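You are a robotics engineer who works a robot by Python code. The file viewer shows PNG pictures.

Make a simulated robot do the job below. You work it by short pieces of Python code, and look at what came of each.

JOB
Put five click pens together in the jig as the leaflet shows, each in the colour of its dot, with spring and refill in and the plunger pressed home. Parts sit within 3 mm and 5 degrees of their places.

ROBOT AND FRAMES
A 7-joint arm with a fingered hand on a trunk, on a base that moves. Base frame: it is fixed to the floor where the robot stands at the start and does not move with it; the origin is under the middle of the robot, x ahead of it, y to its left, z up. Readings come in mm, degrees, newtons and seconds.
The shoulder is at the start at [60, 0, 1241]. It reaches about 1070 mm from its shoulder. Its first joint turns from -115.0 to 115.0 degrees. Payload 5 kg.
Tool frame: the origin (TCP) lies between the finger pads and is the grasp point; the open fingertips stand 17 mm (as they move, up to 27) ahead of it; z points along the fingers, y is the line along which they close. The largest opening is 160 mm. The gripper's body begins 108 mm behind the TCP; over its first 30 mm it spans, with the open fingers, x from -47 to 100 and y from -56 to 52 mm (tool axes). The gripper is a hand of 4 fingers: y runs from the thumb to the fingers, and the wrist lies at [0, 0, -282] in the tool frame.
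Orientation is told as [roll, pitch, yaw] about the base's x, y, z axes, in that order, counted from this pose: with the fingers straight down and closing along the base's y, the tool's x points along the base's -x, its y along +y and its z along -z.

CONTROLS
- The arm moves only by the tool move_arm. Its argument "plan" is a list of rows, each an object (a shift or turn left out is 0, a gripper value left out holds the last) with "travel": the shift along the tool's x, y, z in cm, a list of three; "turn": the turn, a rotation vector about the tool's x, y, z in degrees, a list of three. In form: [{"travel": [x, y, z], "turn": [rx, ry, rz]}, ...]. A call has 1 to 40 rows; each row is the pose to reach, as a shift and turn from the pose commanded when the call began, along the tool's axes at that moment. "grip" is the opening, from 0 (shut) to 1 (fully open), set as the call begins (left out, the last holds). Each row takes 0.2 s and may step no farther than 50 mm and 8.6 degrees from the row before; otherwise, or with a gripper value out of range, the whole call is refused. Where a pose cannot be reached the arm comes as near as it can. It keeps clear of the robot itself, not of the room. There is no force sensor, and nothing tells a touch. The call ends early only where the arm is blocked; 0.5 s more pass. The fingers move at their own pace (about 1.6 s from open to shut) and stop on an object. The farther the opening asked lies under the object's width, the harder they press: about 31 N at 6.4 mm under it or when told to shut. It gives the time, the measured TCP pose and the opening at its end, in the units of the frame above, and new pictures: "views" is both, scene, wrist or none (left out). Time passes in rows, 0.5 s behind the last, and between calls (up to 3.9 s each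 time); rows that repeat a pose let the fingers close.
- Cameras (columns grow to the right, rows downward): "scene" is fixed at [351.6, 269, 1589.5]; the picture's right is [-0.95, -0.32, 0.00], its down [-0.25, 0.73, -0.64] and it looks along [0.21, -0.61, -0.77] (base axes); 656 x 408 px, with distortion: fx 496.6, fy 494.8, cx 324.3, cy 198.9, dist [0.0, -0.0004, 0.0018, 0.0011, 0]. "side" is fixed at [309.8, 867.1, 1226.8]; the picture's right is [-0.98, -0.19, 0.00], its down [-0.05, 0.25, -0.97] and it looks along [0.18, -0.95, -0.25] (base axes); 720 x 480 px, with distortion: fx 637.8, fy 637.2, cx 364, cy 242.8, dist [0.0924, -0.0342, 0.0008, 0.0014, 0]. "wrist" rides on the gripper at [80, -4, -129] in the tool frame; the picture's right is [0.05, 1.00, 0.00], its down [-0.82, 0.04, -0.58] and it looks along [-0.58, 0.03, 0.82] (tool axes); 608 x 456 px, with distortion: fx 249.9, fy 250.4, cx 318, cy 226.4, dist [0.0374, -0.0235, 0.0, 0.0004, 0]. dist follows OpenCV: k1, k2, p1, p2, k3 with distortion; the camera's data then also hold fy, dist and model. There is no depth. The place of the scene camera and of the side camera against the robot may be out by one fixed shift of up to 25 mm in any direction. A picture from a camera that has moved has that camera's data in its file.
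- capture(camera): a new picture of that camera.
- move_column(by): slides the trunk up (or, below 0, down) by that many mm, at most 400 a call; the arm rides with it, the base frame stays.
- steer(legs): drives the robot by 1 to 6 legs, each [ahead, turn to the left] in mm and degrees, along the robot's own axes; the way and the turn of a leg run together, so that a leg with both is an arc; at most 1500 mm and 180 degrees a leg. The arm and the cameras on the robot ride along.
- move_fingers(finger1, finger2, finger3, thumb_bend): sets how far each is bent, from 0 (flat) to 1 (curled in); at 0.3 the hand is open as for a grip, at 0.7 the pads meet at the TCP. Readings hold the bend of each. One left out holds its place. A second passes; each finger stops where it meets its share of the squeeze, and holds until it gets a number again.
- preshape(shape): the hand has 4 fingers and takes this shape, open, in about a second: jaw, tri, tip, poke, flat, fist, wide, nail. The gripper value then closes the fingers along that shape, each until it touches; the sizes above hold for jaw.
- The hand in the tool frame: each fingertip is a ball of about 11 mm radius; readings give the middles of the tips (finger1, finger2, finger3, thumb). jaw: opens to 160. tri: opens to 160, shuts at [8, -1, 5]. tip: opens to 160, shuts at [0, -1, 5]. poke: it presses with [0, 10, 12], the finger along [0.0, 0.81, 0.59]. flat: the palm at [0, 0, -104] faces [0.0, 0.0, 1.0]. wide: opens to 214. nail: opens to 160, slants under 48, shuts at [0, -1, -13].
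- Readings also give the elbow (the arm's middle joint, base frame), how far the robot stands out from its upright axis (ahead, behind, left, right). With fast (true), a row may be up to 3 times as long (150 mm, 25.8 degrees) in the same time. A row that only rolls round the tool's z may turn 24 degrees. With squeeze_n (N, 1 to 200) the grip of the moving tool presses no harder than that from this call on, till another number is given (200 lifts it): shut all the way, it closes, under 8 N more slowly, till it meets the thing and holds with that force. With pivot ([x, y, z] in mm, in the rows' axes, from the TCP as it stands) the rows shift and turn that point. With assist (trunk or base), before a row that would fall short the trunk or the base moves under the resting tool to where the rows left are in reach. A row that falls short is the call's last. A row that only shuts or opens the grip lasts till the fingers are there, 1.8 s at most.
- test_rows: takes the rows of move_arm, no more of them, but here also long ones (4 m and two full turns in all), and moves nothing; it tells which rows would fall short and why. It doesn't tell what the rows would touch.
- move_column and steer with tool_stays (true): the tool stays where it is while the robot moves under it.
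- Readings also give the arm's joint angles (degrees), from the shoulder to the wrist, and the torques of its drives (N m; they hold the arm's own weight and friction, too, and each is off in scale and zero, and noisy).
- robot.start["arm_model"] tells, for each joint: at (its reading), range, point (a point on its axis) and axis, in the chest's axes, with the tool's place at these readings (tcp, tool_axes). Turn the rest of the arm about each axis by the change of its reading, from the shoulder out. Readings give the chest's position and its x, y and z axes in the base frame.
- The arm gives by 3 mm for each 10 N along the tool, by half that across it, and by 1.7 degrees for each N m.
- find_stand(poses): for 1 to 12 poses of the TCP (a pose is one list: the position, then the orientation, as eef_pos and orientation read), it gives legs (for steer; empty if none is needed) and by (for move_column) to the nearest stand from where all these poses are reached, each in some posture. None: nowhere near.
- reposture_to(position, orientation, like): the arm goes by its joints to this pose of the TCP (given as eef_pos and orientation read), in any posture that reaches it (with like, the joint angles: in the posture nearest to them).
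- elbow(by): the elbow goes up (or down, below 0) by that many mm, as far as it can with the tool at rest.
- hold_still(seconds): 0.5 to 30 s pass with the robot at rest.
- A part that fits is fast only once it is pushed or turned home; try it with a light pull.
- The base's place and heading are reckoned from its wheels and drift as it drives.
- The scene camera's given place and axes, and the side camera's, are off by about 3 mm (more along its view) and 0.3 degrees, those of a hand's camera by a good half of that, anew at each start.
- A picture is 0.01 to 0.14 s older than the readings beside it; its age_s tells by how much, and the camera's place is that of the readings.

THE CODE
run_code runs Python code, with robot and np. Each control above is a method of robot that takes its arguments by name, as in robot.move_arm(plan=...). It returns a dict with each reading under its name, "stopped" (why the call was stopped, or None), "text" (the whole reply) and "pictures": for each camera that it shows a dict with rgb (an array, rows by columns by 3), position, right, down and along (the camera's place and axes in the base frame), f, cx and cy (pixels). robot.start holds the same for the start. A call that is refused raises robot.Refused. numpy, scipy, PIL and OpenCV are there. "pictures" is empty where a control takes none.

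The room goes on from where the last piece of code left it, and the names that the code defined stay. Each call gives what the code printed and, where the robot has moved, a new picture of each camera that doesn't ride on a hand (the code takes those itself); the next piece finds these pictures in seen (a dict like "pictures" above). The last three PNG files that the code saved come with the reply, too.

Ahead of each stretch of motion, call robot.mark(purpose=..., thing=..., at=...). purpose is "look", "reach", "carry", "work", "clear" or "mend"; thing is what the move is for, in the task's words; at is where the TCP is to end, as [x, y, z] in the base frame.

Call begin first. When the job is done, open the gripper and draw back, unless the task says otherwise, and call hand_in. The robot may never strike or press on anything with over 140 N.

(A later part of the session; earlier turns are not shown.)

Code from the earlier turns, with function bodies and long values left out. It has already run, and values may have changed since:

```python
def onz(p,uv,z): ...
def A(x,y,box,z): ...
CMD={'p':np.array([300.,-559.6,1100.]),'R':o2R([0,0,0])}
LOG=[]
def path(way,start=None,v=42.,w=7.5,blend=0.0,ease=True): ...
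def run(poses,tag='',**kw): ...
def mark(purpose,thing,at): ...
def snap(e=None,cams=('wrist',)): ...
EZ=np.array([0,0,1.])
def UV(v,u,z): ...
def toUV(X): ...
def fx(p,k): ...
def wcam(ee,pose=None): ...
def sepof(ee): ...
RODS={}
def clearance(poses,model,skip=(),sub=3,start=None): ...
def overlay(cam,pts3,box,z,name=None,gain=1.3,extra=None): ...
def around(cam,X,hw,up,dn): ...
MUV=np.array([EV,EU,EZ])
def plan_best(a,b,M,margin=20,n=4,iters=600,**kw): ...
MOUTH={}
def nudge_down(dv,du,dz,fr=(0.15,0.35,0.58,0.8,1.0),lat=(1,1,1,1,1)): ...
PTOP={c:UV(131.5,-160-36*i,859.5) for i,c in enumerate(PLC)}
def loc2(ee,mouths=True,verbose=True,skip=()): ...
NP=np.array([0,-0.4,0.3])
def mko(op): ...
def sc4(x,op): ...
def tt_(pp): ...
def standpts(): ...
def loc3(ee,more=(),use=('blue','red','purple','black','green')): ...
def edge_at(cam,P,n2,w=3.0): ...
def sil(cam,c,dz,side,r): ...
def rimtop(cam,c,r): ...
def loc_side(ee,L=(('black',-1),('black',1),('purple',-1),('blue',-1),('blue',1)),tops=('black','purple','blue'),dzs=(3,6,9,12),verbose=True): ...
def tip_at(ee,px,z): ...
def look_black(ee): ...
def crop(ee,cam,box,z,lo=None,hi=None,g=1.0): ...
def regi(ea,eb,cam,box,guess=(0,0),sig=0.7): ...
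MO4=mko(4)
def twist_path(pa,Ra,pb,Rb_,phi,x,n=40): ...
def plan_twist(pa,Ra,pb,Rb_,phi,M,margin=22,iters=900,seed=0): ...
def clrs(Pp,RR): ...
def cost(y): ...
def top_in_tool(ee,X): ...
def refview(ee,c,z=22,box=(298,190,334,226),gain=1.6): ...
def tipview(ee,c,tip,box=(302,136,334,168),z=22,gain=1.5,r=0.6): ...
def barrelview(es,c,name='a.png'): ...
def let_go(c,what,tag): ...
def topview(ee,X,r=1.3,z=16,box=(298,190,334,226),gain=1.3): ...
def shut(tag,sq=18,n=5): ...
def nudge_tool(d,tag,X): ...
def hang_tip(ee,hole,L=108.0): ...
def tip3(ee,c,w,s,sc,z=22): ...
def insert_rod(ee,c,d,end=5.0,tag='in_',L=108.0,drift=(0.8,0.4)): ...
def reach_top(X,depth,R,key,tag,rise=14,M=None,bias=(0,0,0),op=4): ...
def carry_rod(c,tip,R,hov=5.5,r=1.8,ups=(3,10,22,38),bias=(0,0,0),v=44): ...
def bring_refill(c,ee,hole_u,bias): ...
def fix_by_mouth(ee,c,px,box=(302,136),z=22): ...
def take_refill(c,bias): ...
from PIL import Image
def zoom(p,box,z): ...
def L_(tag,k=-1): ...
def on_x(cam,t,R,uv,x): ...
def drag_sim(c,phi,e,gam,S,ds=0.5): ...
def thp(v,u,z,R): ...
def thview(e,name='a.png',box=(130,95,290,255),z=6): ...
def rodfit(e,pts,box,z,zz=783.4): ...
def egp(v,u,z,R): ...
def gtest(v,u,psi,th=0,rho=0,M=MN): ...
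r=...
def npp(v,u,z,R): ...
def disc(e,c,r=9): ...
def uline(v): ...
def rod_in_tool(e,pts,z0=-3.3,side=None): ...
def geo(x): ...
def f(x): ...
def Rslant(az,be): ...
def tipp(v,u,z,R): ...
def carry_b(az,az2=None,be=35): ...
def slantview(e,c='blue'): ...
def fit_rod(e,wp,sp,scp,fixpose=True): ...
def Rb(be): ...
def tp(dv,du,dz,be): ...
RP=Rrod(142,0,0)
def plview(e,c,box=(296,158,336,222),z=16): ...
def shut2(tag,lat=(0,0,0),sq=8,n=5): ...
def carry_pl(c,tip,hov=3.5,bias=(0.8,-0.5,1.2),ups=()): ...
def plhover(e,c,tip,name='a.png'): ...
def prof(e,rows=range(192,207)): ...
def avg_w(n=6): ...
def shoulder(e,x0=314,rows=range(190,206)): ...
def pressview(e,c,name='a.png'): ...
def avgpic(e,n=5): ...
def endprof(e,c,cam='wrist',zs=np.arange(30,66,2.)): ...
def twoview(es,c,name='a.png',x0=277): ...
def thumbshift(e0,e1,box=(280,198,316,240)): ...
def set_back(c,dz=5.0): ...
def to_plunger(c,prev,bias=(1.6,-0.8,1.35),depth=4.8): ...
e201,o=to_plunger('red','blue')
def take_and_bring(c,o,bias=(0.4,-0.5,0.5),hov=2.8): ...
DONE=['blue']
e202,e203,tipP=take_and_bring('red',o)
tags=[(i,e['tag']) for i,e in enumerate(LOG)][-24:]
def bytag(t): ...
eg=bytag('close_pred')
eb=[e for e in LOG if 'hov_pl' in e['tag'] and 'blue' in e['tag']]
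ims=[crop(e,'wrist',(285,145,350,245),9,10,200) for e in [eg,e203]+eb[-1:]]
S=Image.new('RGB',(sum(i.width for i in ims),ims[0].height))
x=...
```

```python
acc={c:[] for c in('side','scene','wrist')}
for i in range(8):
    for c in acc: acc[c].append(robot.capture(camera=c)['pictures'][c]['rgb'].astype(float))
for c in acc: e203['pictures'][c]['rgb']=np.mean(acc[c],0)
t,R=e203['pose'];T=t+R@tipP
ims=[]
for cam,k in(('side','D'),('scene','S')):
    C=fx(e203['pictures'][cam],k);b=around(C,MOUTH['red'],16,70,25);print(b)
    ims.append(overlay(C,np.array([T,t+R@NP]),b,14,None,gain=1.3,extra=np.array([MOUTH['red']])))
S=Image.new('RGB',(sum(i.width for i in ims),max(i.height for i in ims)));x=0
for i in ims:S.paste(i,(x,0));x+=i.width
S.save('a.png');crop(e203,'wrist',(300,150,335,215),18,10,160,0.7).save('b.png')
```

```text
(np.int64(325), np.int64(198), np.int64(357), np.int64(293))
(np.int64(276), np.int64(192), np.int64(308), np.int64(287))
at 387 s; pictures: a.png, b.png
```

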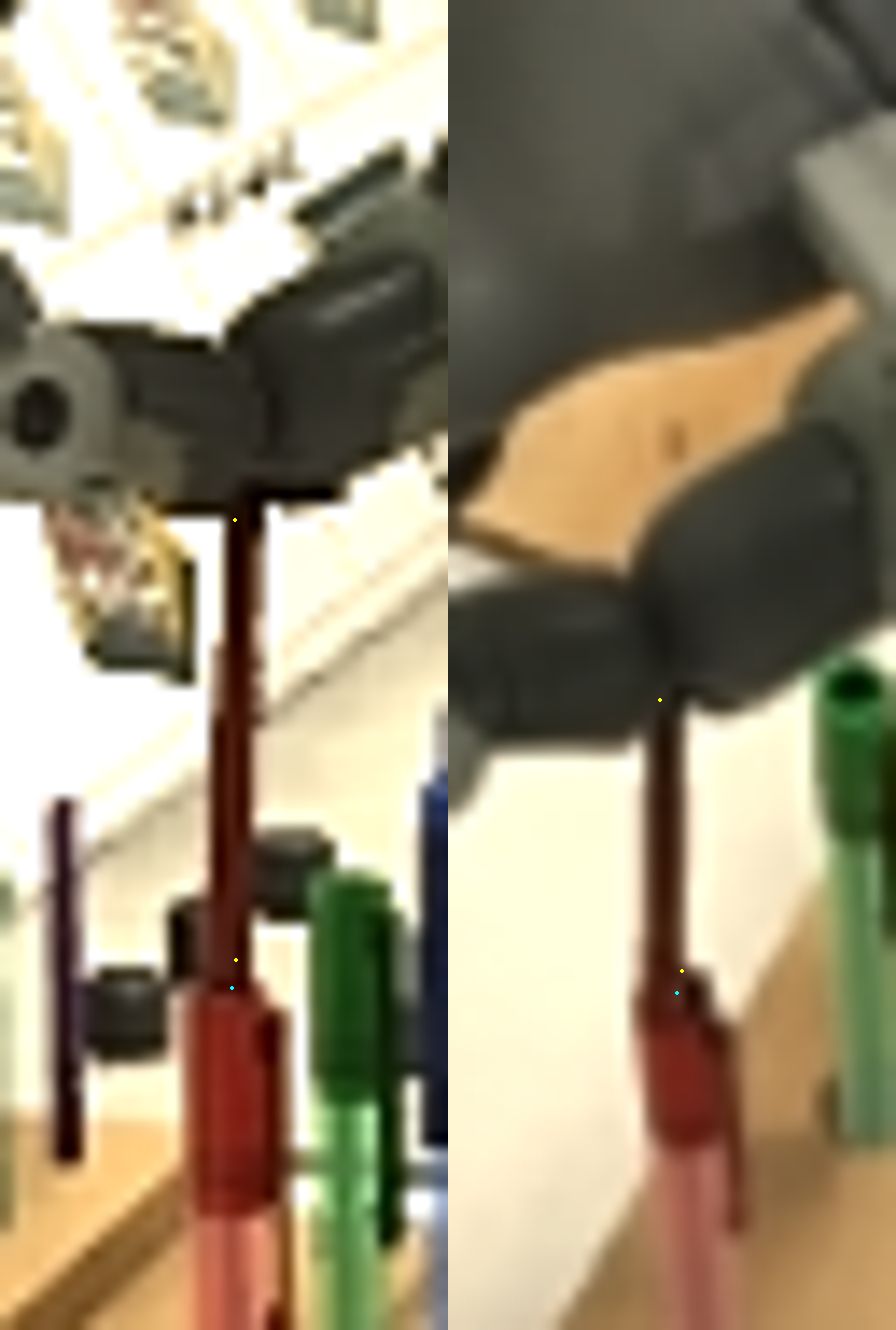

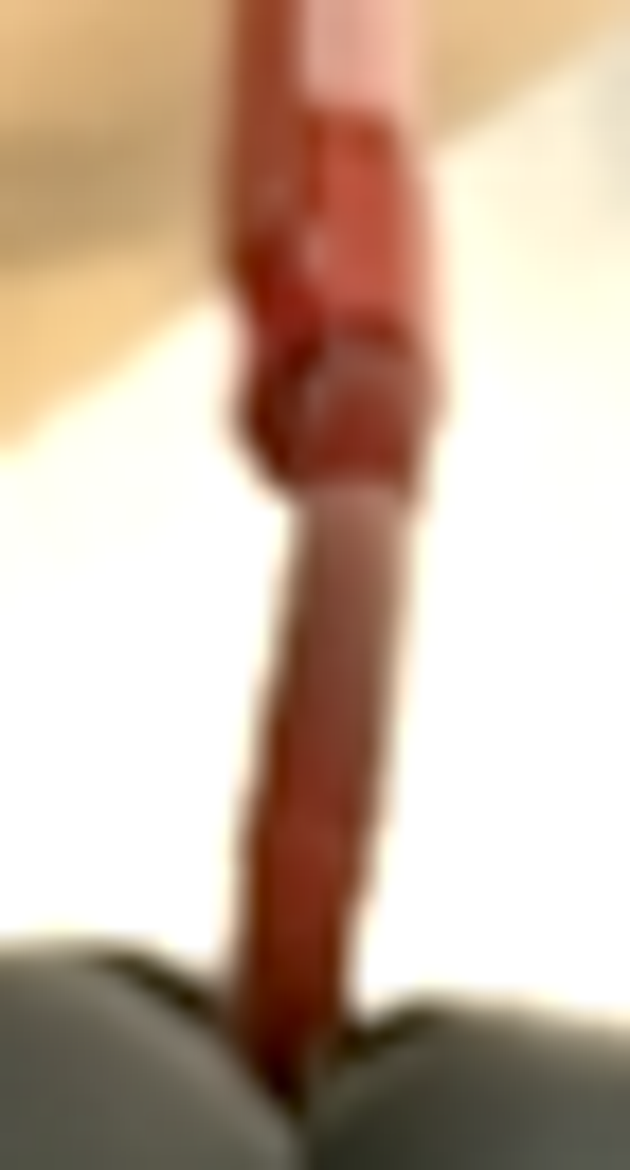

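```python
acc={c:[] for c in('side','scene','wrist')}
for i in range(16):
    for c in acc: acc[c].append(robot.capture(camera=c)['pictures'][c]['rgb'].astype(float))
for c in acc: e203['pictures'][c]['rgb']=np.mean(acc[c],0)
ebh=bytag('hov_pl_blue')
ims=[]
for e,box in((e203,(306,158,332,186)),(ebh,(302,158,328,186)),(eg,(304,158,330,186))):
    a=e['pictures']['wrist']['rgb'][box[1]:box[3],box[0]:box[2]].astype(float);a=np.clip(a/140,0,1)**0.7*255
    ims.append(Image.fromarray(a.astype(np.uint8)).resize((26*24,28*24),Image.LANCZOS))
S=Image.new('RGB',(sum(i.width for i in ims),ims[0].height));x=0
for i in ims:S.paste(i,(x,0));x+=i.width
S.save('a.png')
g=e203['pictures']['wrist']['rgb']
np.set_printoptions(linewidth=200)
print('cols',list(range(311,326)))
for y in range(163,182):print(y,' '.join('%3d/%3d'%(g[y,x,0],g[y,x,1]) for x in range(311,326)))
g=e203['pictures']['side']['rgb']
print('side')
for y in range(232,284,2):print(y,' '.join('%3d/%3d'%(g[y,x,0],g[y,x,1]) for x in range(336,347)))
```

```text
cols [311, 312, 313, 314, 315, 316, 317, 318, 319, 320, 321, 322, 323, 324, 325]
163 116/ 86  87/ 53  66/ 27  63/ 21  67/ 22  80/ 33 103/ 51 105/ 46 105/ 41 105/ 40 107/ 44 118/ 61 132/ 87 161/130 177/158
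164 119/ 90  86/ 53  61/ 23  59/ 16  65/ 20  79/ 31 104/ 50 106/ 46 107/ 42 106/ 41 108/ 44 118/ 61 132/ 86 160/128 178/158
165 129/100  99/ 68  66/ 28  59/ 15  67/ 19  76/ 25  94/ 39 104/ 43 109/ 44 109/ 43 109/ 46 118/ 60 133/ 86 161/128 179/159
166 146/120 125/ 95  80/ 43  62/ 17  68/ 18  73/ 20  84/ 27  99/ 38 103/ 41 104/ 42 105/ 44 115/ 59 133/ 86 159/126 180/158
167 172/150 154/126 102/ 65  68/ 22  69/ 18  71/ 19  73/ 21  84/ 31  84/ 30  84/ 29  88/ 34 105/ 53 129/ 84 158/125 180/158
168 190/170 171/144 120/ 83  76/ 31  67/ 20  63/ 18  61/ 18  72/ 30  71/ 27  70/ 25  71/ 24  87/ 41 121/ 78 157/124 182/160
169 191/174 173/146 123/ 86  74/ 33  60/ 19  49/ 12  51/ 16  68/ 33  72/ 35  72/ 33  72/ 31  81/ 38 110/ 69 150/118 182/160
170 190/174 167/142 113/ 78  64/ 27  52/ 17  44/ 13  54/ 24  66/ 34  72/ 37  75/ 37  80/ 40  86/ 45 104/ 64 141/109 181/158
171 186/171 155/132  96/ 65  53/ 20  48/ 17  48/ 19  66/ 35  68/ 34  69/ 31  72/ 33  77/ 37  86/ 46 101/ 63 134/103 179/157
172 181/166 142/120  81/ 53  48/ 17  48/ 18  51/ 21  67/ 35  67/ 30  66/ 26  70/ 28  74/ 32  82/ 43 100/ 65 132/104 178/158
173 181/167 141/121  78/ 53  43/ 14  48/ 18  53/ 22  64/ 29  64/ 25  65/ 23  69/ 26  72/ 30  78/ 40 101/ 68 144/119 185/168
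174 187/173 155/137  96/ 73  49/ 22  44/ 14  53/ 21  60/ 24  62/ 22  65/ 22  69/ 25  70/ 27  74/ 35 108/ 78 167/145 199/184
175 194/182 181/165 135/115  74/ 49  44/ 15  54/ 22  57/ 21  61/ 21  65/ 23  68/ 25  68/ 26  72/ 34 114/ 86 178/159 204/191
176 197/185 197/183 170/153 107/ 86  58/ 33  54/ 25  61/ 27  68/ 30  73/ 34  76/ 36  74/ 35  76/ 42 124/ 97 184/166 205/192
177 197/185 201/188 192/177 158/141 113/ 92  75/ 50  73/ 43  81/ 47  86/ 50  92/ 56  92/ 57  88/ 58 129/106 185/168 204/192
178 197/185 200/188 204/192 202/188 173/157 106/ 84  75/ 48  78/ 47  83/ 49  91/ 57  97/ 65 109/ 81 149/128 191/176 204/192
179 198/187 201/189 205/192 204/192 178/162 105/ 85  71/ 45  73/ 43  78/ 45  85/ 53  96/ 66 124/ 98 172/152 199/185 204/193
180 202/190 203/191 205/193 201/189 169/154  97/ 77  65/ 39  70/ 40  75/ 43  81/ 50  93/ 64 126/101 178/159 201/188 203/192
181 204/192 205/193 206/194 196/183 151/135  83/ 63  61/ 35  68/ 38  72/ 41  78/ 47  90/ 62 125/102 179/162 201/188 203/192
side
232  75/ 69  67/ 62  44/ 40  39/ 35  40/ 37  38/ 35  24/ 20  21/ 15  28/ 23  29/ 26  32/ 28
234  71/ 54  34/ 22  25/ 18  24/ 18  26/ 19  22/ 12  22/ 10  25/ 13 230/221 115/106 146/137
236 158/132 189/168 249/236 253/244 223/211  30/ 11  29/  8  66/ 49 250/236 226/213 224/212
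238 167/143 119/100  39/ 30 246/239 211/198  32/ 10  34/  9 105/ 85 246/231 226/214 223/211
240 205/187 131/115  50/ 42 252/245 216/201  36/ 11  37/  9 107/ 85 247/232 228/215 225/213
242 107/ 92 154/138  61/ 50 252/244 222/205  38/ 11  40/ 11 155/132 242/226 226/213 218/205
244  66/ 63  84/ 79  60/ 55 230/220 121/101  43/ 13  45/ 14 131/108 220/204 195/182 210/197
246 153/151  74/ 73  42/ 39 204/194 120/ 97  49/ 16  49/ 17 138/114 214/198 195/183 163/151
248 242/234 242/234 233/224 244/229 110/ 85  53/ 19  52/ 19 112/ 89 150/135 143/132 164/154
250 225/215 211/201 233/222 255/249  46/ 18  59/ 23  51/ 19 157/135 183/170 186/175 186/175
252 235/225 231/221 215/204 195/178  48/ 19  62/ 25  50/ 17 170/148 185/171 185/174 186/174
254 201/191 169/159 157/145 152/132  50/ 19  62/ 24  49/ 15 169/147 193/178 190/177 191/178
256 161/151 163/152 171/158 172/151  49/ 16  61/ 23  49/ 17 200/179 213/200 207/197 206/196
258 176/165 176/165 182/168 186/165  45/ 13  57/ 20  54/ 24  53/ 37  56/ 49  67/ 63  76/ 73
260 189/176 191/179 203/188 194/171  48/ 14  59/ 22  58/ 29  45/ 30  32/ 27  34/ 33  30/ 35
262 202/191 117/108  65/ 52  74/ 49  56/ 19  62/ 23  52/ 23  35/ 20  27/ 20  24/ 22  23/ 31
264 181/172  19/ 12  29/ 17  74/ 48  63/ 25  59/ 21  50/ 21 217/199 219/207 214/207 220/222
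266 195/187  26/ 18  32/ 18  67/ 41  64/ 29  59/ 24  46/ 17 205/184 205/189 198/188 204/204
268  56/ 50  73/ 60  92/ 67  75/ 41  48/  9  49/  8  47/  5 123/ 86 208/182 208/193 211/210
270  49/ 40 147/124 115/ 70  86/ 26  96/ 30  94/ 28  95/ 34  86/ 34  68/ 29 131/107 229/222
272  40/ 29 155/130 120/ 72  93/ 27 104/ 30  99/ 25 101/ 33  68/ 11  45/  2 119/ 92 238/229
274 206/191 217/190 122/ 74  94/ 28 108/ 34  99/ 24 100/ 27  93/ 31  58/ 12 120/ 92 235/225
276 210/193 225/196 129/ 80  94/ 29 109/ 35 102/ 25  99/ 23  94/ 28  60/ 11 115/ 86 231/222
278 201/169 214/175 132/ 80  95/ 29 108/ 35 102/ 27  97/ 23  95/ 30  61/ 12 109/ 79 224/216
280 203/162 207/163 126/ 74  86/ 24 100/ 33  92/ 23  85/ 19  79/ 21  56/ 11  77/ 48 119/110
282 157/118 122/ 80 119/ 68  87/ 26  93/ 28  81/ 16  75/ 14  69/ 16  56/ 13 107/ 81 215/209
at 387 s; pictures: a.png
```

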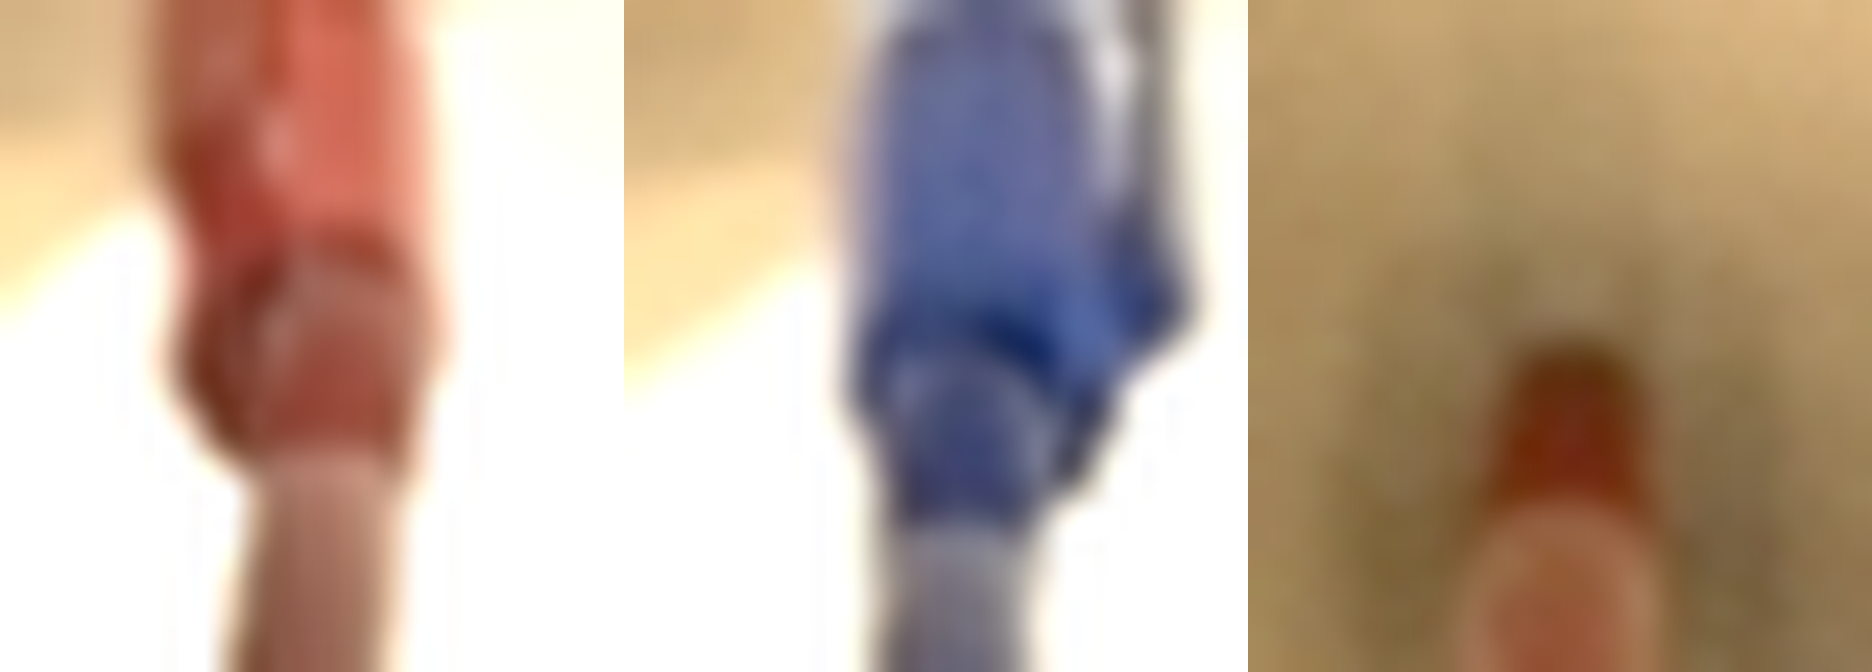

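```python
for i,e in enumerate(LOG):
    try:
        s=sepof(e)
        if s<23 and i>40: print(i,e['tag'],'%.1f'%s,e['gripper_width'],np.round(e['fingertips'][1],1),np.round(e['fingertips'][3],1),e['time'])
    except Exception as ex: pass
r=robot.capture(camera='wrist');print(r['time'],r['fingertips'],r['eef_pos'])
```

```text
80 lift_s1 15.8 0.0 [0.2 6.7 5.2] [-0.2 -9.   3.3] 148.8
91 close_s2n 22.6 0.1 [ -0.1   9.8 -10.5] [  0.5 -12.4 -14.6] 165.9
92 try_s2n 22.6 0.1 [ -0.1   9.8 -10.5] [  0.5 -12.4 -14.6] 167.2
93 lift_s2n 22.6 0.1 [ -0.1   9.8 -10.5] [  0.5 -12.4 -14.6] 169.1
94 hov_green 22.6 0.1 [ -0.1   9.8 -10.5] [  0.5 -12.4 -14.6] 171.5
95 near_green 22.6 0.1 [ -0.1   9.8 -10.5] [  0.5 -12.4 -14.6] 172.3
96 in_green 22.6 0.1 [ -0.1   9.8 -10.5] [  0.5 -12.4 -14.6] 173.4
100 close_s3 20.3 0.0 [  0.8   9.1 -11. ] [ -0.6 -11.  -13.7] 178.9
101 try_s3 20.3 0.0 [  0.8   9.1 -11. ] [ -0.6 -11.  -13.7] 180.3
102 hov_blue 20.3 0.0 [  0.8   9.1 -11. ] [ -0.6 -11.  -13.7] 183.5
103 in_blue 20.3 0.0 [  0.8   9.1 -11. ] [ -0.6 -11.  -13.7] 184.8
107 close_s4 21.1 0.1 [  0.1   9.3 -10.9] [  0.1 -11.6 -13.7] 190.4
108 hov_purple 21.1 0.1 [  0.1   9.3 -10.9] [  0.1 -11.6 -13.7] 194.0
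109 in_purple 21.1 0.1 [  0.1   9.3 -10.9] [  0.1 -11.6 -13.7] 195.5
116 close_fallen 20.6 0.0 [ -0.2   8.6 -11.9] [  0.7 -12.  -12.8] 207.7
117 lift_fallen 19.9 0.0 [ -0.2   8.6 -11.9] [ -0.1 -11.2 -13.8] 208.9
118 hov_black 14.0 0.0 [ -0.1   4.7 -12.5] [ -0.1  -9.2 -14. ] 214.3
119 near_black 16.4 0.0 [  0.    6.3 -11.2] [ -0.1  -9.9 -14. ] 215.4
120 near_black2 16.4 0.0 [  0.    6.3 -11.2] [ -0.1  -9.9 -14. ] 216.2
121 in_black 16.4 0.0 [  0.    6.3 -11.2] [ -0.1  -9.9 -14. ] 217.3
122 in_black2 16.4 0.0 [  0.    6.3 -11.2] [ -0.1  -9.9 -14. ] 218.2
127 hov_rgreen 18.6 0.0 [  0.5   7.3 -11.2] [ -0.8 -10.8 -15.1] 231.0
129 close_rgreen 20.6 0.0 [  0.3   9.3 -12.1] [  0.  -11.2 -13.8] 232.9
130 lift_rgreen 18.9 0.0 [ -0.1   7.5 -11.1] [  0.  -11.2 -13.8] 234.6
132 close_rgreen 20.5 0.0 [  0.3   8.9 -11.2] [ -0.8 -11.4 -14.1] 237.9
133 lift_rgreen 20.5 0.0 [  0.3   8.9 -11.2] [ -0.8 -11.4 -14.1] 239.5
135 close_rgreen 19.4 0.3 [  0.    8.4 -12.5] [ -0.5 -10.9 -14.3] 242.5
136 lift_rgreen 18.1 0.3 [  0.    8.4 -12.5] [  0.5  -9.7 -13.6] 244.2
137 test_squeeze 18.3 0.3 [  0.    8.4 -12.5] [ -0.1  -9.7 -15.2] 244.8
139 close_rgreen 18.9 0.0 [ -0.2   8.  -12.2] [ -0.3 -10.8 -13.9] 247.8
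140 try_rgreen 18.9 0.0 [ -0.2   8.  -12.2] [ -0.3 -10.8 -13.9] 248.8
141 lift_rgreen 18.9 0.0 [ -0.2   8.  -12.2] [ -0.3 -10.8 -13.9] 250.1
142 hov_green 18.9 0.0 [ -0.2   8.  -12.2] [ -0.3 -10.8 -13.9] 252.4
143 in_green 17.8 0.0 [ -0.2   8.  -12.2] [  0.4  -9.7 -13.9] 254.8
147 close_rpurple 19.2 0.0 [ -0.3   8.  -12.3] [  0.4 -11.1 -14.4] 262.0
148 hov_purple 19.2 0.0 [ -0.3   8.  -12.3] [  0.4 -11.1 -14.4] 265.2
149 in_purple 15.7 0.0 [ -0.1   6.5 -13. ] [ -0.3  -9.1 -14.4] 267.7
151 close_rblack 17.7 0.1 [ -0.3   7.7 -12.4] [  0.3  -9.9 -14. ] 271.8
152 hov_black 17.7 0.1 [ -0.3   7.7 -12.4] [  0.3  -9.9 -14. ] 274.7
153 in_black 17.7 0.1 [ -0.3   7.7 -12.4] [  0.3  -9.9 -14. ] 277.1
156 close_rred 18.8 0.0 [ -0.3   8.1 -10.6] [ -0.1 -10.4 -14.2] 282.9
157 try_rred 18.8 0.0 [ -0.3   8.1 -10.6] [ -0.1 -10.4 -14.2] 283.9
158 hov_red 18.8 0.0 [ -0.3   8.1 -10.6] [ -0.1 -10.4 -14.2] 286.9
159 in_red 18.8 0.0 [ -0.3   8.1 -10.6] [ -0.1 -10.4 -14.2] 289.1
162 close_rblue 18.4 0.0 [ -0.1   8.4 -12.2] [ -0.2  -9.9 -13.9] 295.1
163 hov_blue 18.0 0.0 [  0.    7.6 -12. ] [  0.2 -10.  -15.6] 298.4
177 close_lying 16.8 0.1 [ -0.1   7.4 -13.1] [ -0.8  -9.2 -15.4] 333.3
181 close_lying 15.0 0.0 [ -0.1   5.3 -12.8] [  0.3  -9.6 -14.4] 337.6
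182 lift_lying 15.9 0.0 [ -0.1   5.3 -12.8] [  0.  -10.5 -14.9] 339.1
183 hov_blue2 15.4 0.0 [  0.1   5.7 -12.8] [ -0.5  -9.6 -13.9] 342.5
184 near_blue2 15.4 0.0 [  0.1   5.7 -12.8] [ -0.5  -9.6 -13.9] 344.6
185 in_blue2 15.4 0.0 [  0.1   5.7 -12.8] [ -0.5  -9.6 -13.9] 346.0
186 in_blue3 15.4 0.0 [  0.1   5.7 -12.8] [ -0.5  -9.6 -13.9] 348.1
190 close_pblue 21.5 0.0 [  0.3   9.2 -11.9] [  0.2 -12.2 -14.4] 356.2
191 lift_pblue 21.5 0.0 [  0.3   9.2 -11.9] [  0.2 -12.2 -14.4] 357.7
192 hov_pl_blue 21.5 0.0 [  0.3   9.2 -11.9] [  0.2 -12.2 -14.4] 359.9
193 in_pl_blue 21.5 0.0 [  0.3   9.2 -11.9] [  0.2 -12.2 -14.4] 361.2
194 in_pl_blue 21.5 0.0 [  0.3   9.2 -11.9] [  0.2 -12.2 -14.4] 362.2
195 in_pl_blue 21.5 0.0 [  0.3   9.2 -11.9] [  0.2 -12.2 -14.4] 364.2
196 press_blue 21.5 0.0 [  0.3   9.2 -11.9] [  0.2 -12.2 -14.4] 365.6
197 press_blue 21.5 0.0 [  0.3   9.2 -11.9] [  0.2 -12.2 -14.4] 366.5
198 pull_blue 21.5 0.0 [  0.3   9.2 -11.9] [  0.2 -12.2 -14.4] 367.8
205 pull_blue 21.1 0.0 [  0.2   9.1 -12.2] [  1.  -11.8 -14.7] 376.6
206 back_blue 21.1 0.0 [  0.2   9.1 -12.2] [  1.  -11.8 -14.7] 379.2
208 close_pred 21.8 0.1 [  0.3   9.  -12.1] [  0.1 -12.7 -13.7] 383.8
209 hov_pl_red 19.4 0.1 [ -0.2   7.7 -11.7] [  0.2 -11.4 -14.9] 387.3
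Traceback (most recent call last):
  File "code315", line 6, in <module>
    r=robot.capture(camera='wrist');print(r['time'],r['fingertips'],r['eef_pos'])
                                          ~^^^^^^^^
KeyError: 'time'
at 387 s; pictures: none, as the robot has not moved
```

```python
print({k:np.round(toUV(v),1) for k,v in PTOP.items()})
ims=[]
for cam,k in(('side','D'),('scene','S')):
    C=fx(e203['pictures'][cam],k);X=UV(131.5,-215,820);b=around(C,X,60,45,35);print(b)
    ex=np.array([UV(131.5,u,z) for u in(-160,-196,-232,-340) for z in(801,811,821,831)])
    ims.append(overlay(C,None,b,8,None,gain=1.1,extra=ex))
S=Image.new('RGB',(sum(i.width for i in ims),max(i.height for i in ims)));x=0
for i in ims:S.paste(i,(x,0));x+=i.width
S.save('a.png');Image.fromarray(np.clip(e203['pictures']['wrist']['rgb'],0,255).astype(np.uint8)).resize((1216,912)).save('b.png')
e=bytag('lift_pblue');print(e['cmd'],bytag('close_pblue')['cmd'],bytag('close_pblue')['time'],bytag('down_pblue')['time'],bytag('close_pred')['time'],bytag('down_pred')['time'])
```

```text
{'black': array([ 131.5, -232. ,  859.5]), 'green': array([ 131.5, -268. ,  859.5]), 'purple': array([ 131.5, -304. ,  859.5])}
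(np.int64(254), np.int64(239), np.int64(374), np.int64(319))
(np.int64(225), np.int64(144), np.int64(345), np.int64(224))
(array([ 638.94082922, -278.22148479,  879.54954954]), array([[-0.72236396,  0.69151306,  0.        ],
       [ 0.69151306,  0.72236396,  0.        ],
       [ 0.        ,  0.        , -1.        ]])) (array([ 638.94082922, -278.22148479,  853.54954954]), array([[-0.72236396,  0.69151306,  0.        ],
       [ 0.69151306,  0.72236396,  0.        ],
       [ 0.        ,  0.        , -1.        ]])) 356.2 354.7 383.8 382.5
at 387 s; pictures: a.png, b.png
```

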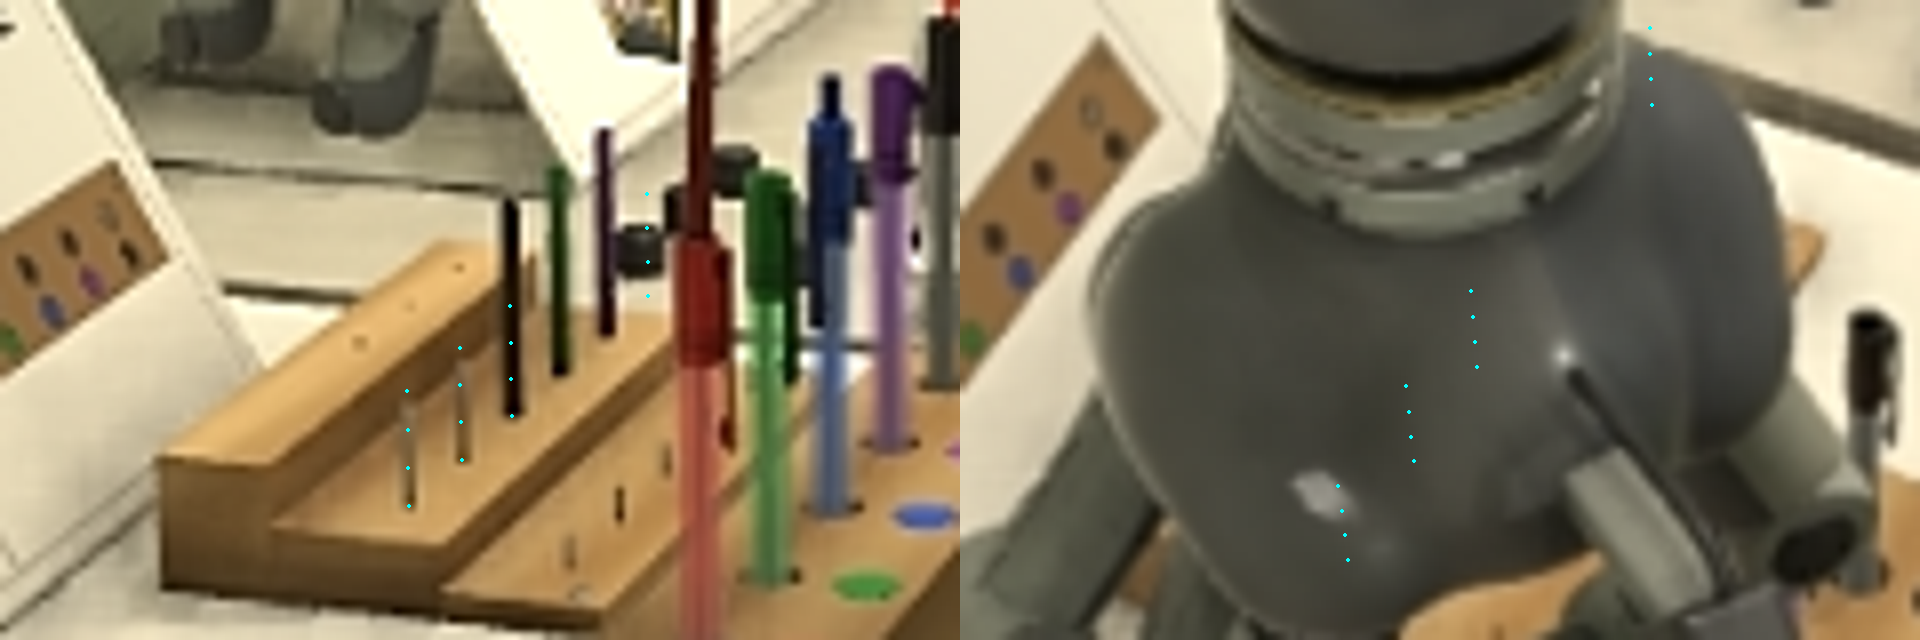

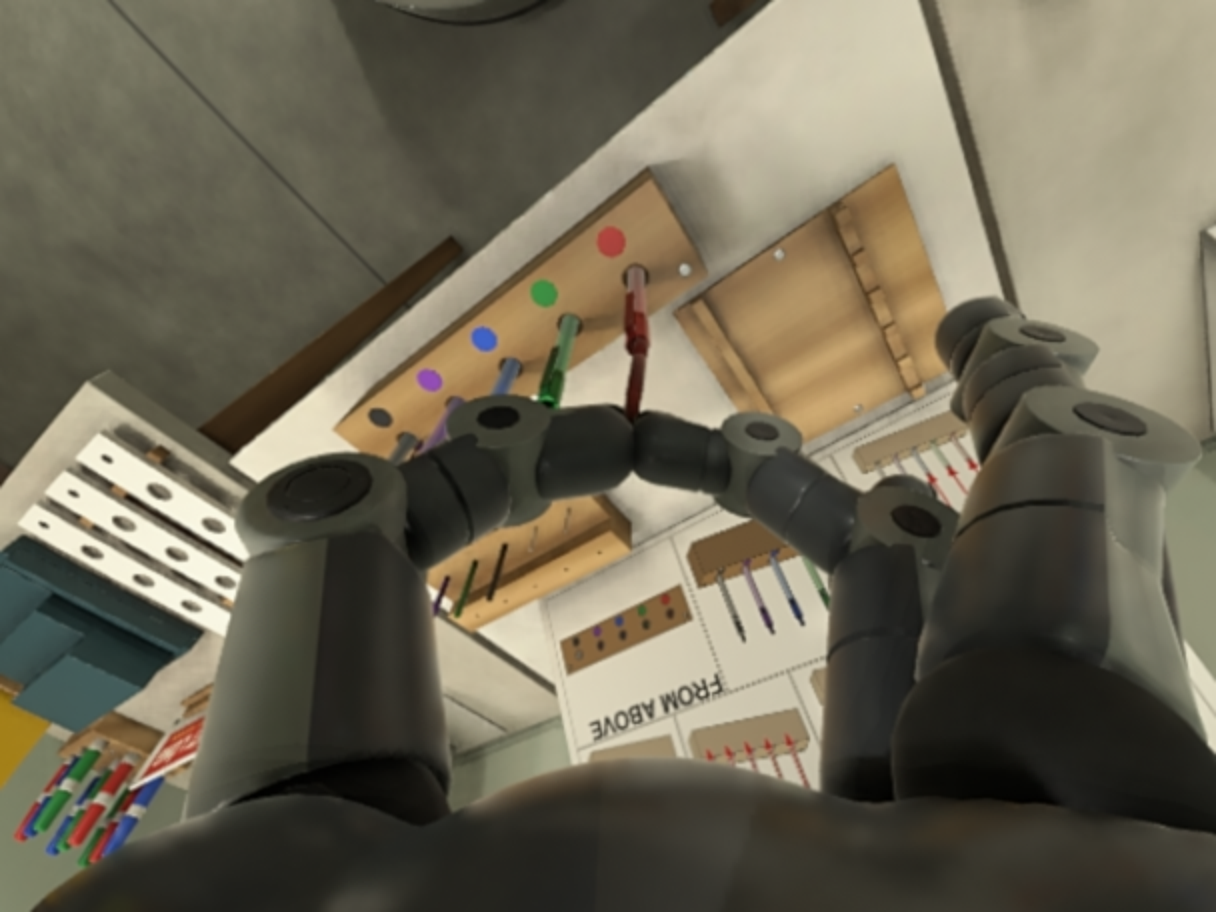

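```python
def avg(e,n=8,cams=('wrist','side','scene')):
    if not e.get('pictures'): e['pictures']={}
    for c in cams:
        ps=[robot.capture(camera=c)['pictures'][c] for _ in range(n)]
        e['pictures'][c]=dict(ps[-1],rgb=np.mean([p['rgb'].astype(float) for p in ps],0))
def mouthview(es,c,name='a.png',box=(303,152,333,200),hi=140):
    cols=[]
    for e in es:
        a=e['pictures']['wrist']['rgb'][box[1]:box[3],box[0]:box[2]].astype(float);a=np.clip(a/hi,0,1)**0.7*255
        cols.append(Image.fromarray(a.astype(np.uint8)).resize(((box[2]-box[0])*20,(box[3]-box[1])*20),Image.LANCZOS))
        C=fx(e['pictures']['side'],'D');cols.append(overlay(C,None,around(C,MOUTH[c],9,42,18),16,None,gain=1.2,extra=np.array([MOUTH[c]])))
    S=Image.new('RGB',(sum(i.width for i in cols),max(i.height for i in cols)));x=0
    for i in cols:S.paste(i,(x,0));x+=i.width
    S.save(name)
p0=e203['pose'][0]
e204=run(nudge_down(0.41,-1.6,-0.4,fr=(1,1),lat=(0.6,1)),'near_pl_red',views='wrist');avg(e204)
print(np.round(RP.T@(e204['pose'][0]-p0),2),sepof(e204))
mouthview([e203,e204],'red')
```

```text
t 388.0 pos [525.0, -109.3, 986.1] ori [0.2, 0.1, -43.7] w 0.1 stop None | cmd [ 525.3 -108.5  985.7] dR 0.23
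   tips [[30.0, 93.9, 4.6], [-0.6, 6.6, -11.7], [-30.6, 94.7, 4.4], [0.0, -9.3, -13.7]] bend [0.28, 0.76, 0.27, 0.85] q [23.5, 27.9, 11.8, 116.5, -20.0, 42.2, -62.9]
Traceback (most recent call last):
  File "code317", line 17, in <module>
    print(np.round(RP.T@(e204['pose'][0]-p0),2),sepof(e204))
                         ~~~~^^^^^^^^
KeyError: 'pose'
at 388 s; pictures: scene, side
```

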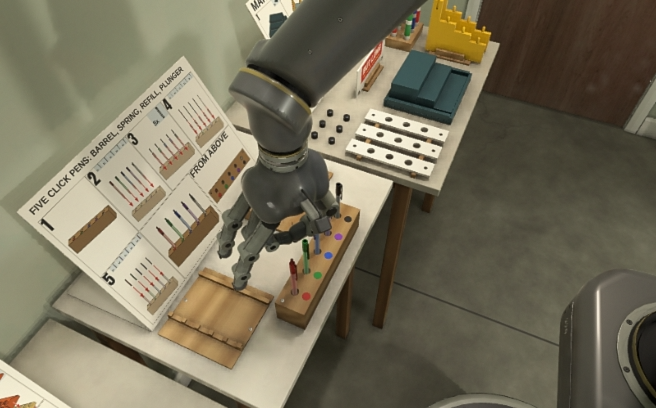

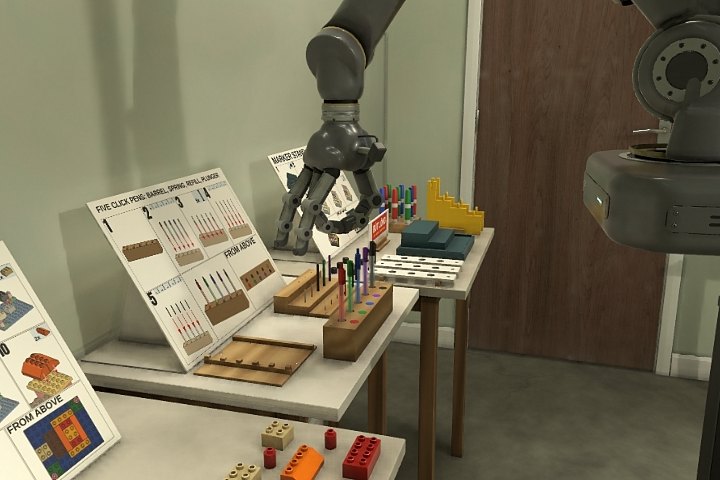

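```python
loc2(e204,skip=('red','blue'))
mouthview([e203,e204],'red')
C=fx(e204['pictures']['side'],'D');overlay(C,None,(290,240,400,370),8,'b.png',gain=1.2,extra=np.array([MOUTH['red'],MOUTH['red']+[0,0,10],MOUTH['blue']+[0,0,10]]))
Image.fromarray(np.clip(e204['pictures']['wrist']['rgb'],0,255).astype(np.uint8)).resize((1216,912)).save('c.png')
```

```text
used ['d_red']
  fix [ 1.2  -0.87  0.16] [-0.03 -0.03  0.  ] [] res 0.9 vs cmd [ 0.4 -1.4  0.1]
at 388 s; pictures: a.png, b.png, c.png
```

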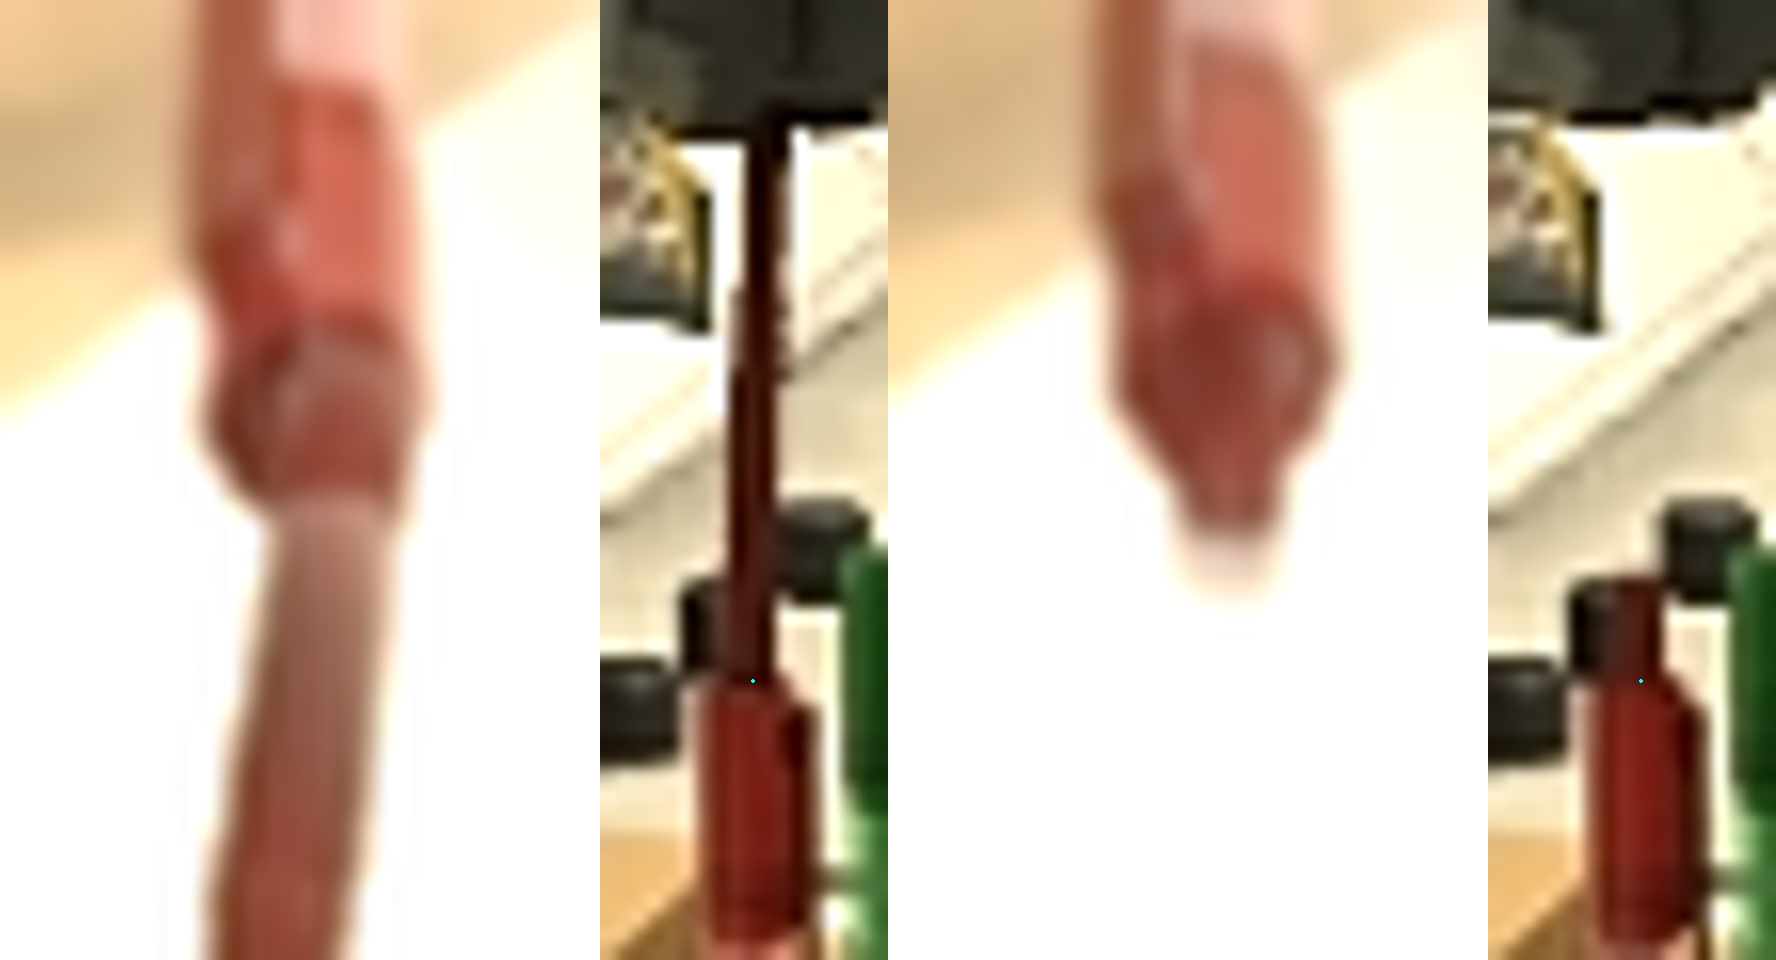

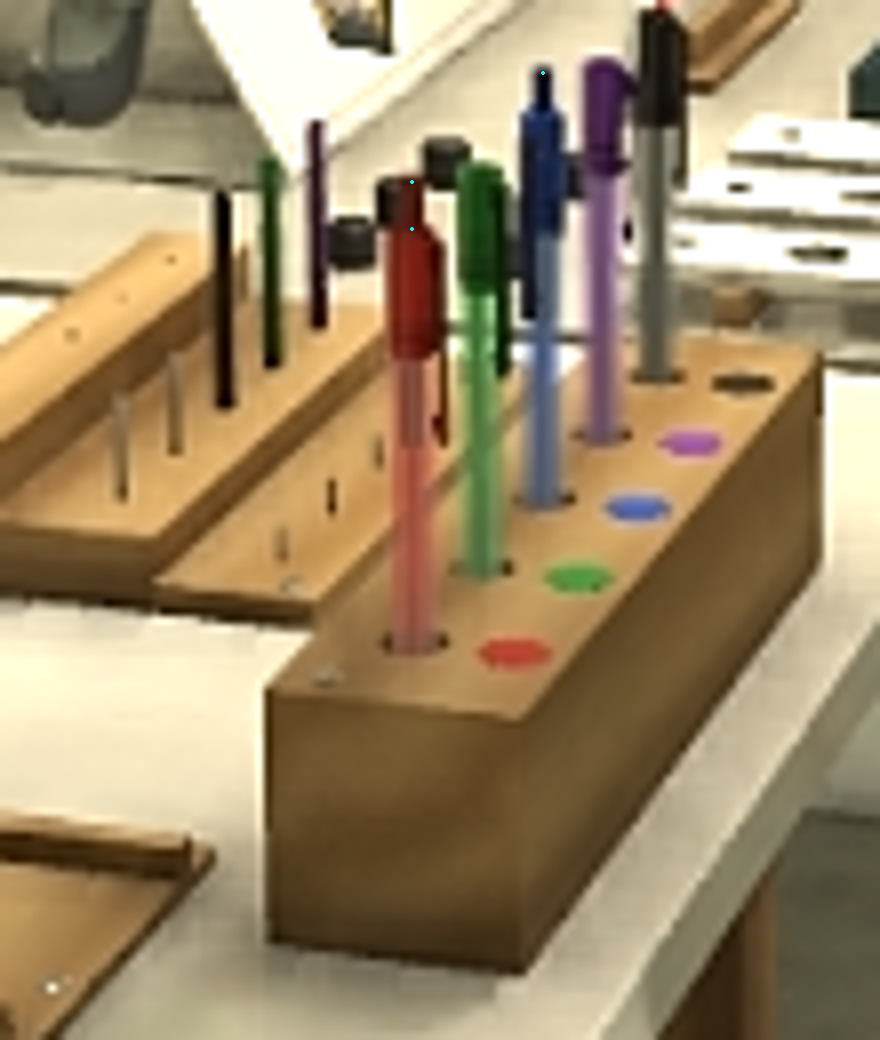

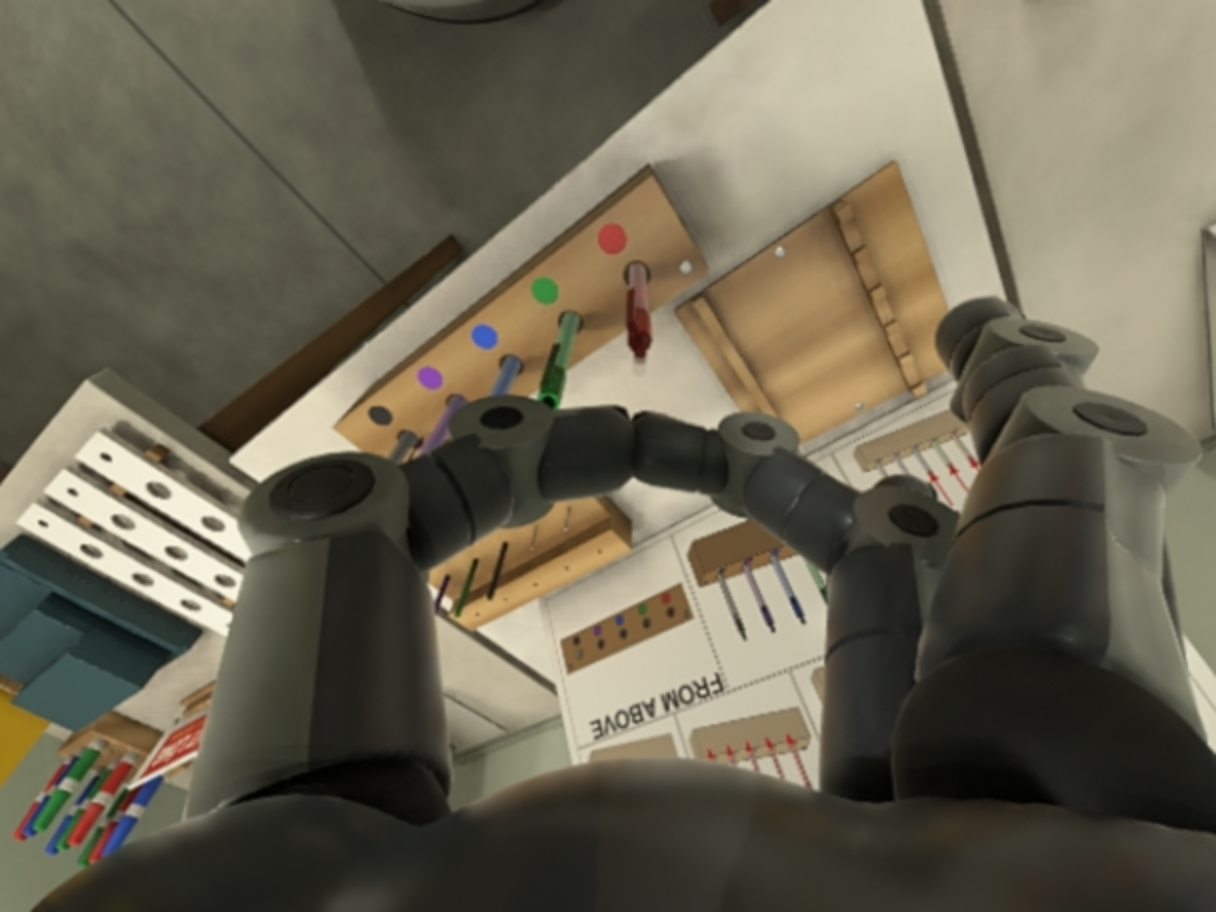

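```python
for i in range(195,207):
    e=LOG[i];c_=RP.T@(e['cmd'][0]+RP@NP-MOUTH['blue']);p_=RP.T@(e['pose'][0]+e['pose'][1]@NP-MOUTH['blue']) if 'pose' in e else None
    print(i,e['tag'],e['time'],'cmd',np.round(c_,1),'pose',None if p_ is None else np.round(p_,1),'read',np.round(RP.T@(np.array(e['eef_pos'])-e['cmd'][0]),1),'sep %.1f'%sepof(e),np.round(e['joint torques'],1))
e=e204;print('red',np.round(RP.T@(e['cmd'][0]+RP@NP-MOUTH['red']),1),np.round(RP.T@(e['pose'][0]+e['pose'][1]@NP-MOUTH['red']),1))
cam=wcam(e204);box=(303,152,333,200)
print('button',np.round(RP.T@(onz(cam,A(1225-888,555,box,20),939.3)-MOUTH['red']),2),'mouth',np.round(RP.T@(onz(cam,A(1226-888,362,box,20),929)-MOUTH['red']),2))
twoview([LOG[199],LOG[202],LOG[204]],'blue',x0=280) if all('side' in LOG[i].get('pictures',{}) and 'wrist' in LOG[i]['pictures'] for i in(199,202,204)) else print([list(LOG[i].get('pictures',{})) for i in range(199,207)])
```

```text
195 in_pl_blue 364.2 cmd [  1.4  -0.1 -23. ] pose [  0.3  -1.  -23.7] read [ 0.8 -0.9 -0.7] sep 21.5 [  0.4 -17.9   1.8 -12.    0.4   0.   -0.1]
196 press_blue 365.6 cmd [ 1.1  0.6 -6. ] pose [-0.4 -0.1 -6. ] read [-0.3 -0.2  0.3] sep 21.5 [ -0.2 -18.5   2.1 -10.6   0.3  -0.1  -0. ]
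197 press_blue 366.5 cmd [ 1.1  0.6 -1.5] pose [ 0.6  0.6 -2.3] read [0.4 0.1 0.4] sep 21.5 [  0.3 -18.3   2.5 -10.3   0.2   0.   -0.1]
198 pull_blue 367.8 cmd [  1.1   0.6 -10. ] pose [ -0.3  -0.5 -11. ] read [ 0.4 -0.8 -0.5] sep 21.5 [  0.1 -18.7   3.  -11.4   0.3  -0.   -0.2]
199 rel_pblue 369.1 cmd [  1.1   0.6 -10. ] pose [ -0.4  -0.3 -11. ] read [ 0.4 -0.6 -0.4] sep 25.8 [ -0.  -18.7   1.2 -10.3   0.3  -0.1   0. ]
200 press_blue 370.9 cmd [ 1.5 13.9 -2.5] pose [-0.2 12.8 -4.2] read [-0.7 -0.4 -1.2] sep 25.8 [ -0.6 -18.    2.  -11.    0.2  -0.    0. ]
201 press_blue 371.8 cmd [ 1.5 13.9  1. ] pose [ 0.1 13.3 -1.2] read [ 0.5 -0.6 -1. ] sep 25.8 [  0.9 -17.    1.4 -10.4   0.3   0.   -0. ]
202 press_blue 372.4 cmd [ 1.5 13.9  4.2] pose [-0.2 13.4 -0.1] read [-0.3  0.6 -3.7] sep 25.8 [ -0.6 -15.    2.6  -8.9   0.3  -0.    0.2]
203 up_blue 373.8 cmd [  1.5   1.2 -11.5] pose [ -0.3   0.6 -12.3] read [-0.4  0.2  0.1] sep 26.8 [ -0.2 -18.9   2.2 -10.2   0.2  -0.1  -0. ]
204 down_try_blue 374.5 cmd [ 1.3  1.4 -4.5] pose None read [-1.6 -0.8 -0.3] sep 26.8 [ -0.  -19.2   1.4 -10.8   0.2  -0.2  -0.1]
205 pull_blue 376.6 cmd [ 1.3  1.4 -9.5] pose [  0.3   1.1 -10.2] read [-0.9 -1.5 -0.1] sep 21.1 [  0.5 -17.9   1.8 -11.    0.2  -0.   -0.1]
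206 back_blue 379.2 cmd [ 1.3  1.4 -4.5] pose None read [-1.6  0.2  0.9] sep 21.1 [  0.2 -17.6   2.4 -11.2   0.2  -0.2   0. ]
red [ -0.4  -0.9 -56.4] [ -1.6  -1.7 -56.5]
button [ -1.73   1.17 -10.31] mouth [ 1.65  1.11 -0.01]
[['wrist', 'side'], ['wrist', 'side'], ['wrist', 'side'], ['wrist', 'side'], ['wrist', 'side'], [], ['wrist', 'side'], []]
at 388 s; pictures: none, as the robot has not moved
```

```python
avg(e204);mouthview([e204],'red')
cam=wcam(e204);box=(303,152,333,200)
for y in(470,480):print('button',np.round(RP.T@(onz(cam,A(1228-888,y,box,20),939.3)-MOUTH['red']),2))
ims=[crop(LOG[i],'wrist',(280,160,345,245),9,0,150) for i in(199,200,202,203,205)]
S=Image.new('RGB',(sum(i.width for i in ims),ims[0].height));x=0
for i in ims:S.paste(i,(x,0));x+=i.width
S.resize((S.width*2//3,S.height*2//3)).save('b.png')
```

```text
button [  1.69   1.09 -10.31]
button [  1.29   1.12 -10.31]
at 388 s; pictures: a.png, b.png
```

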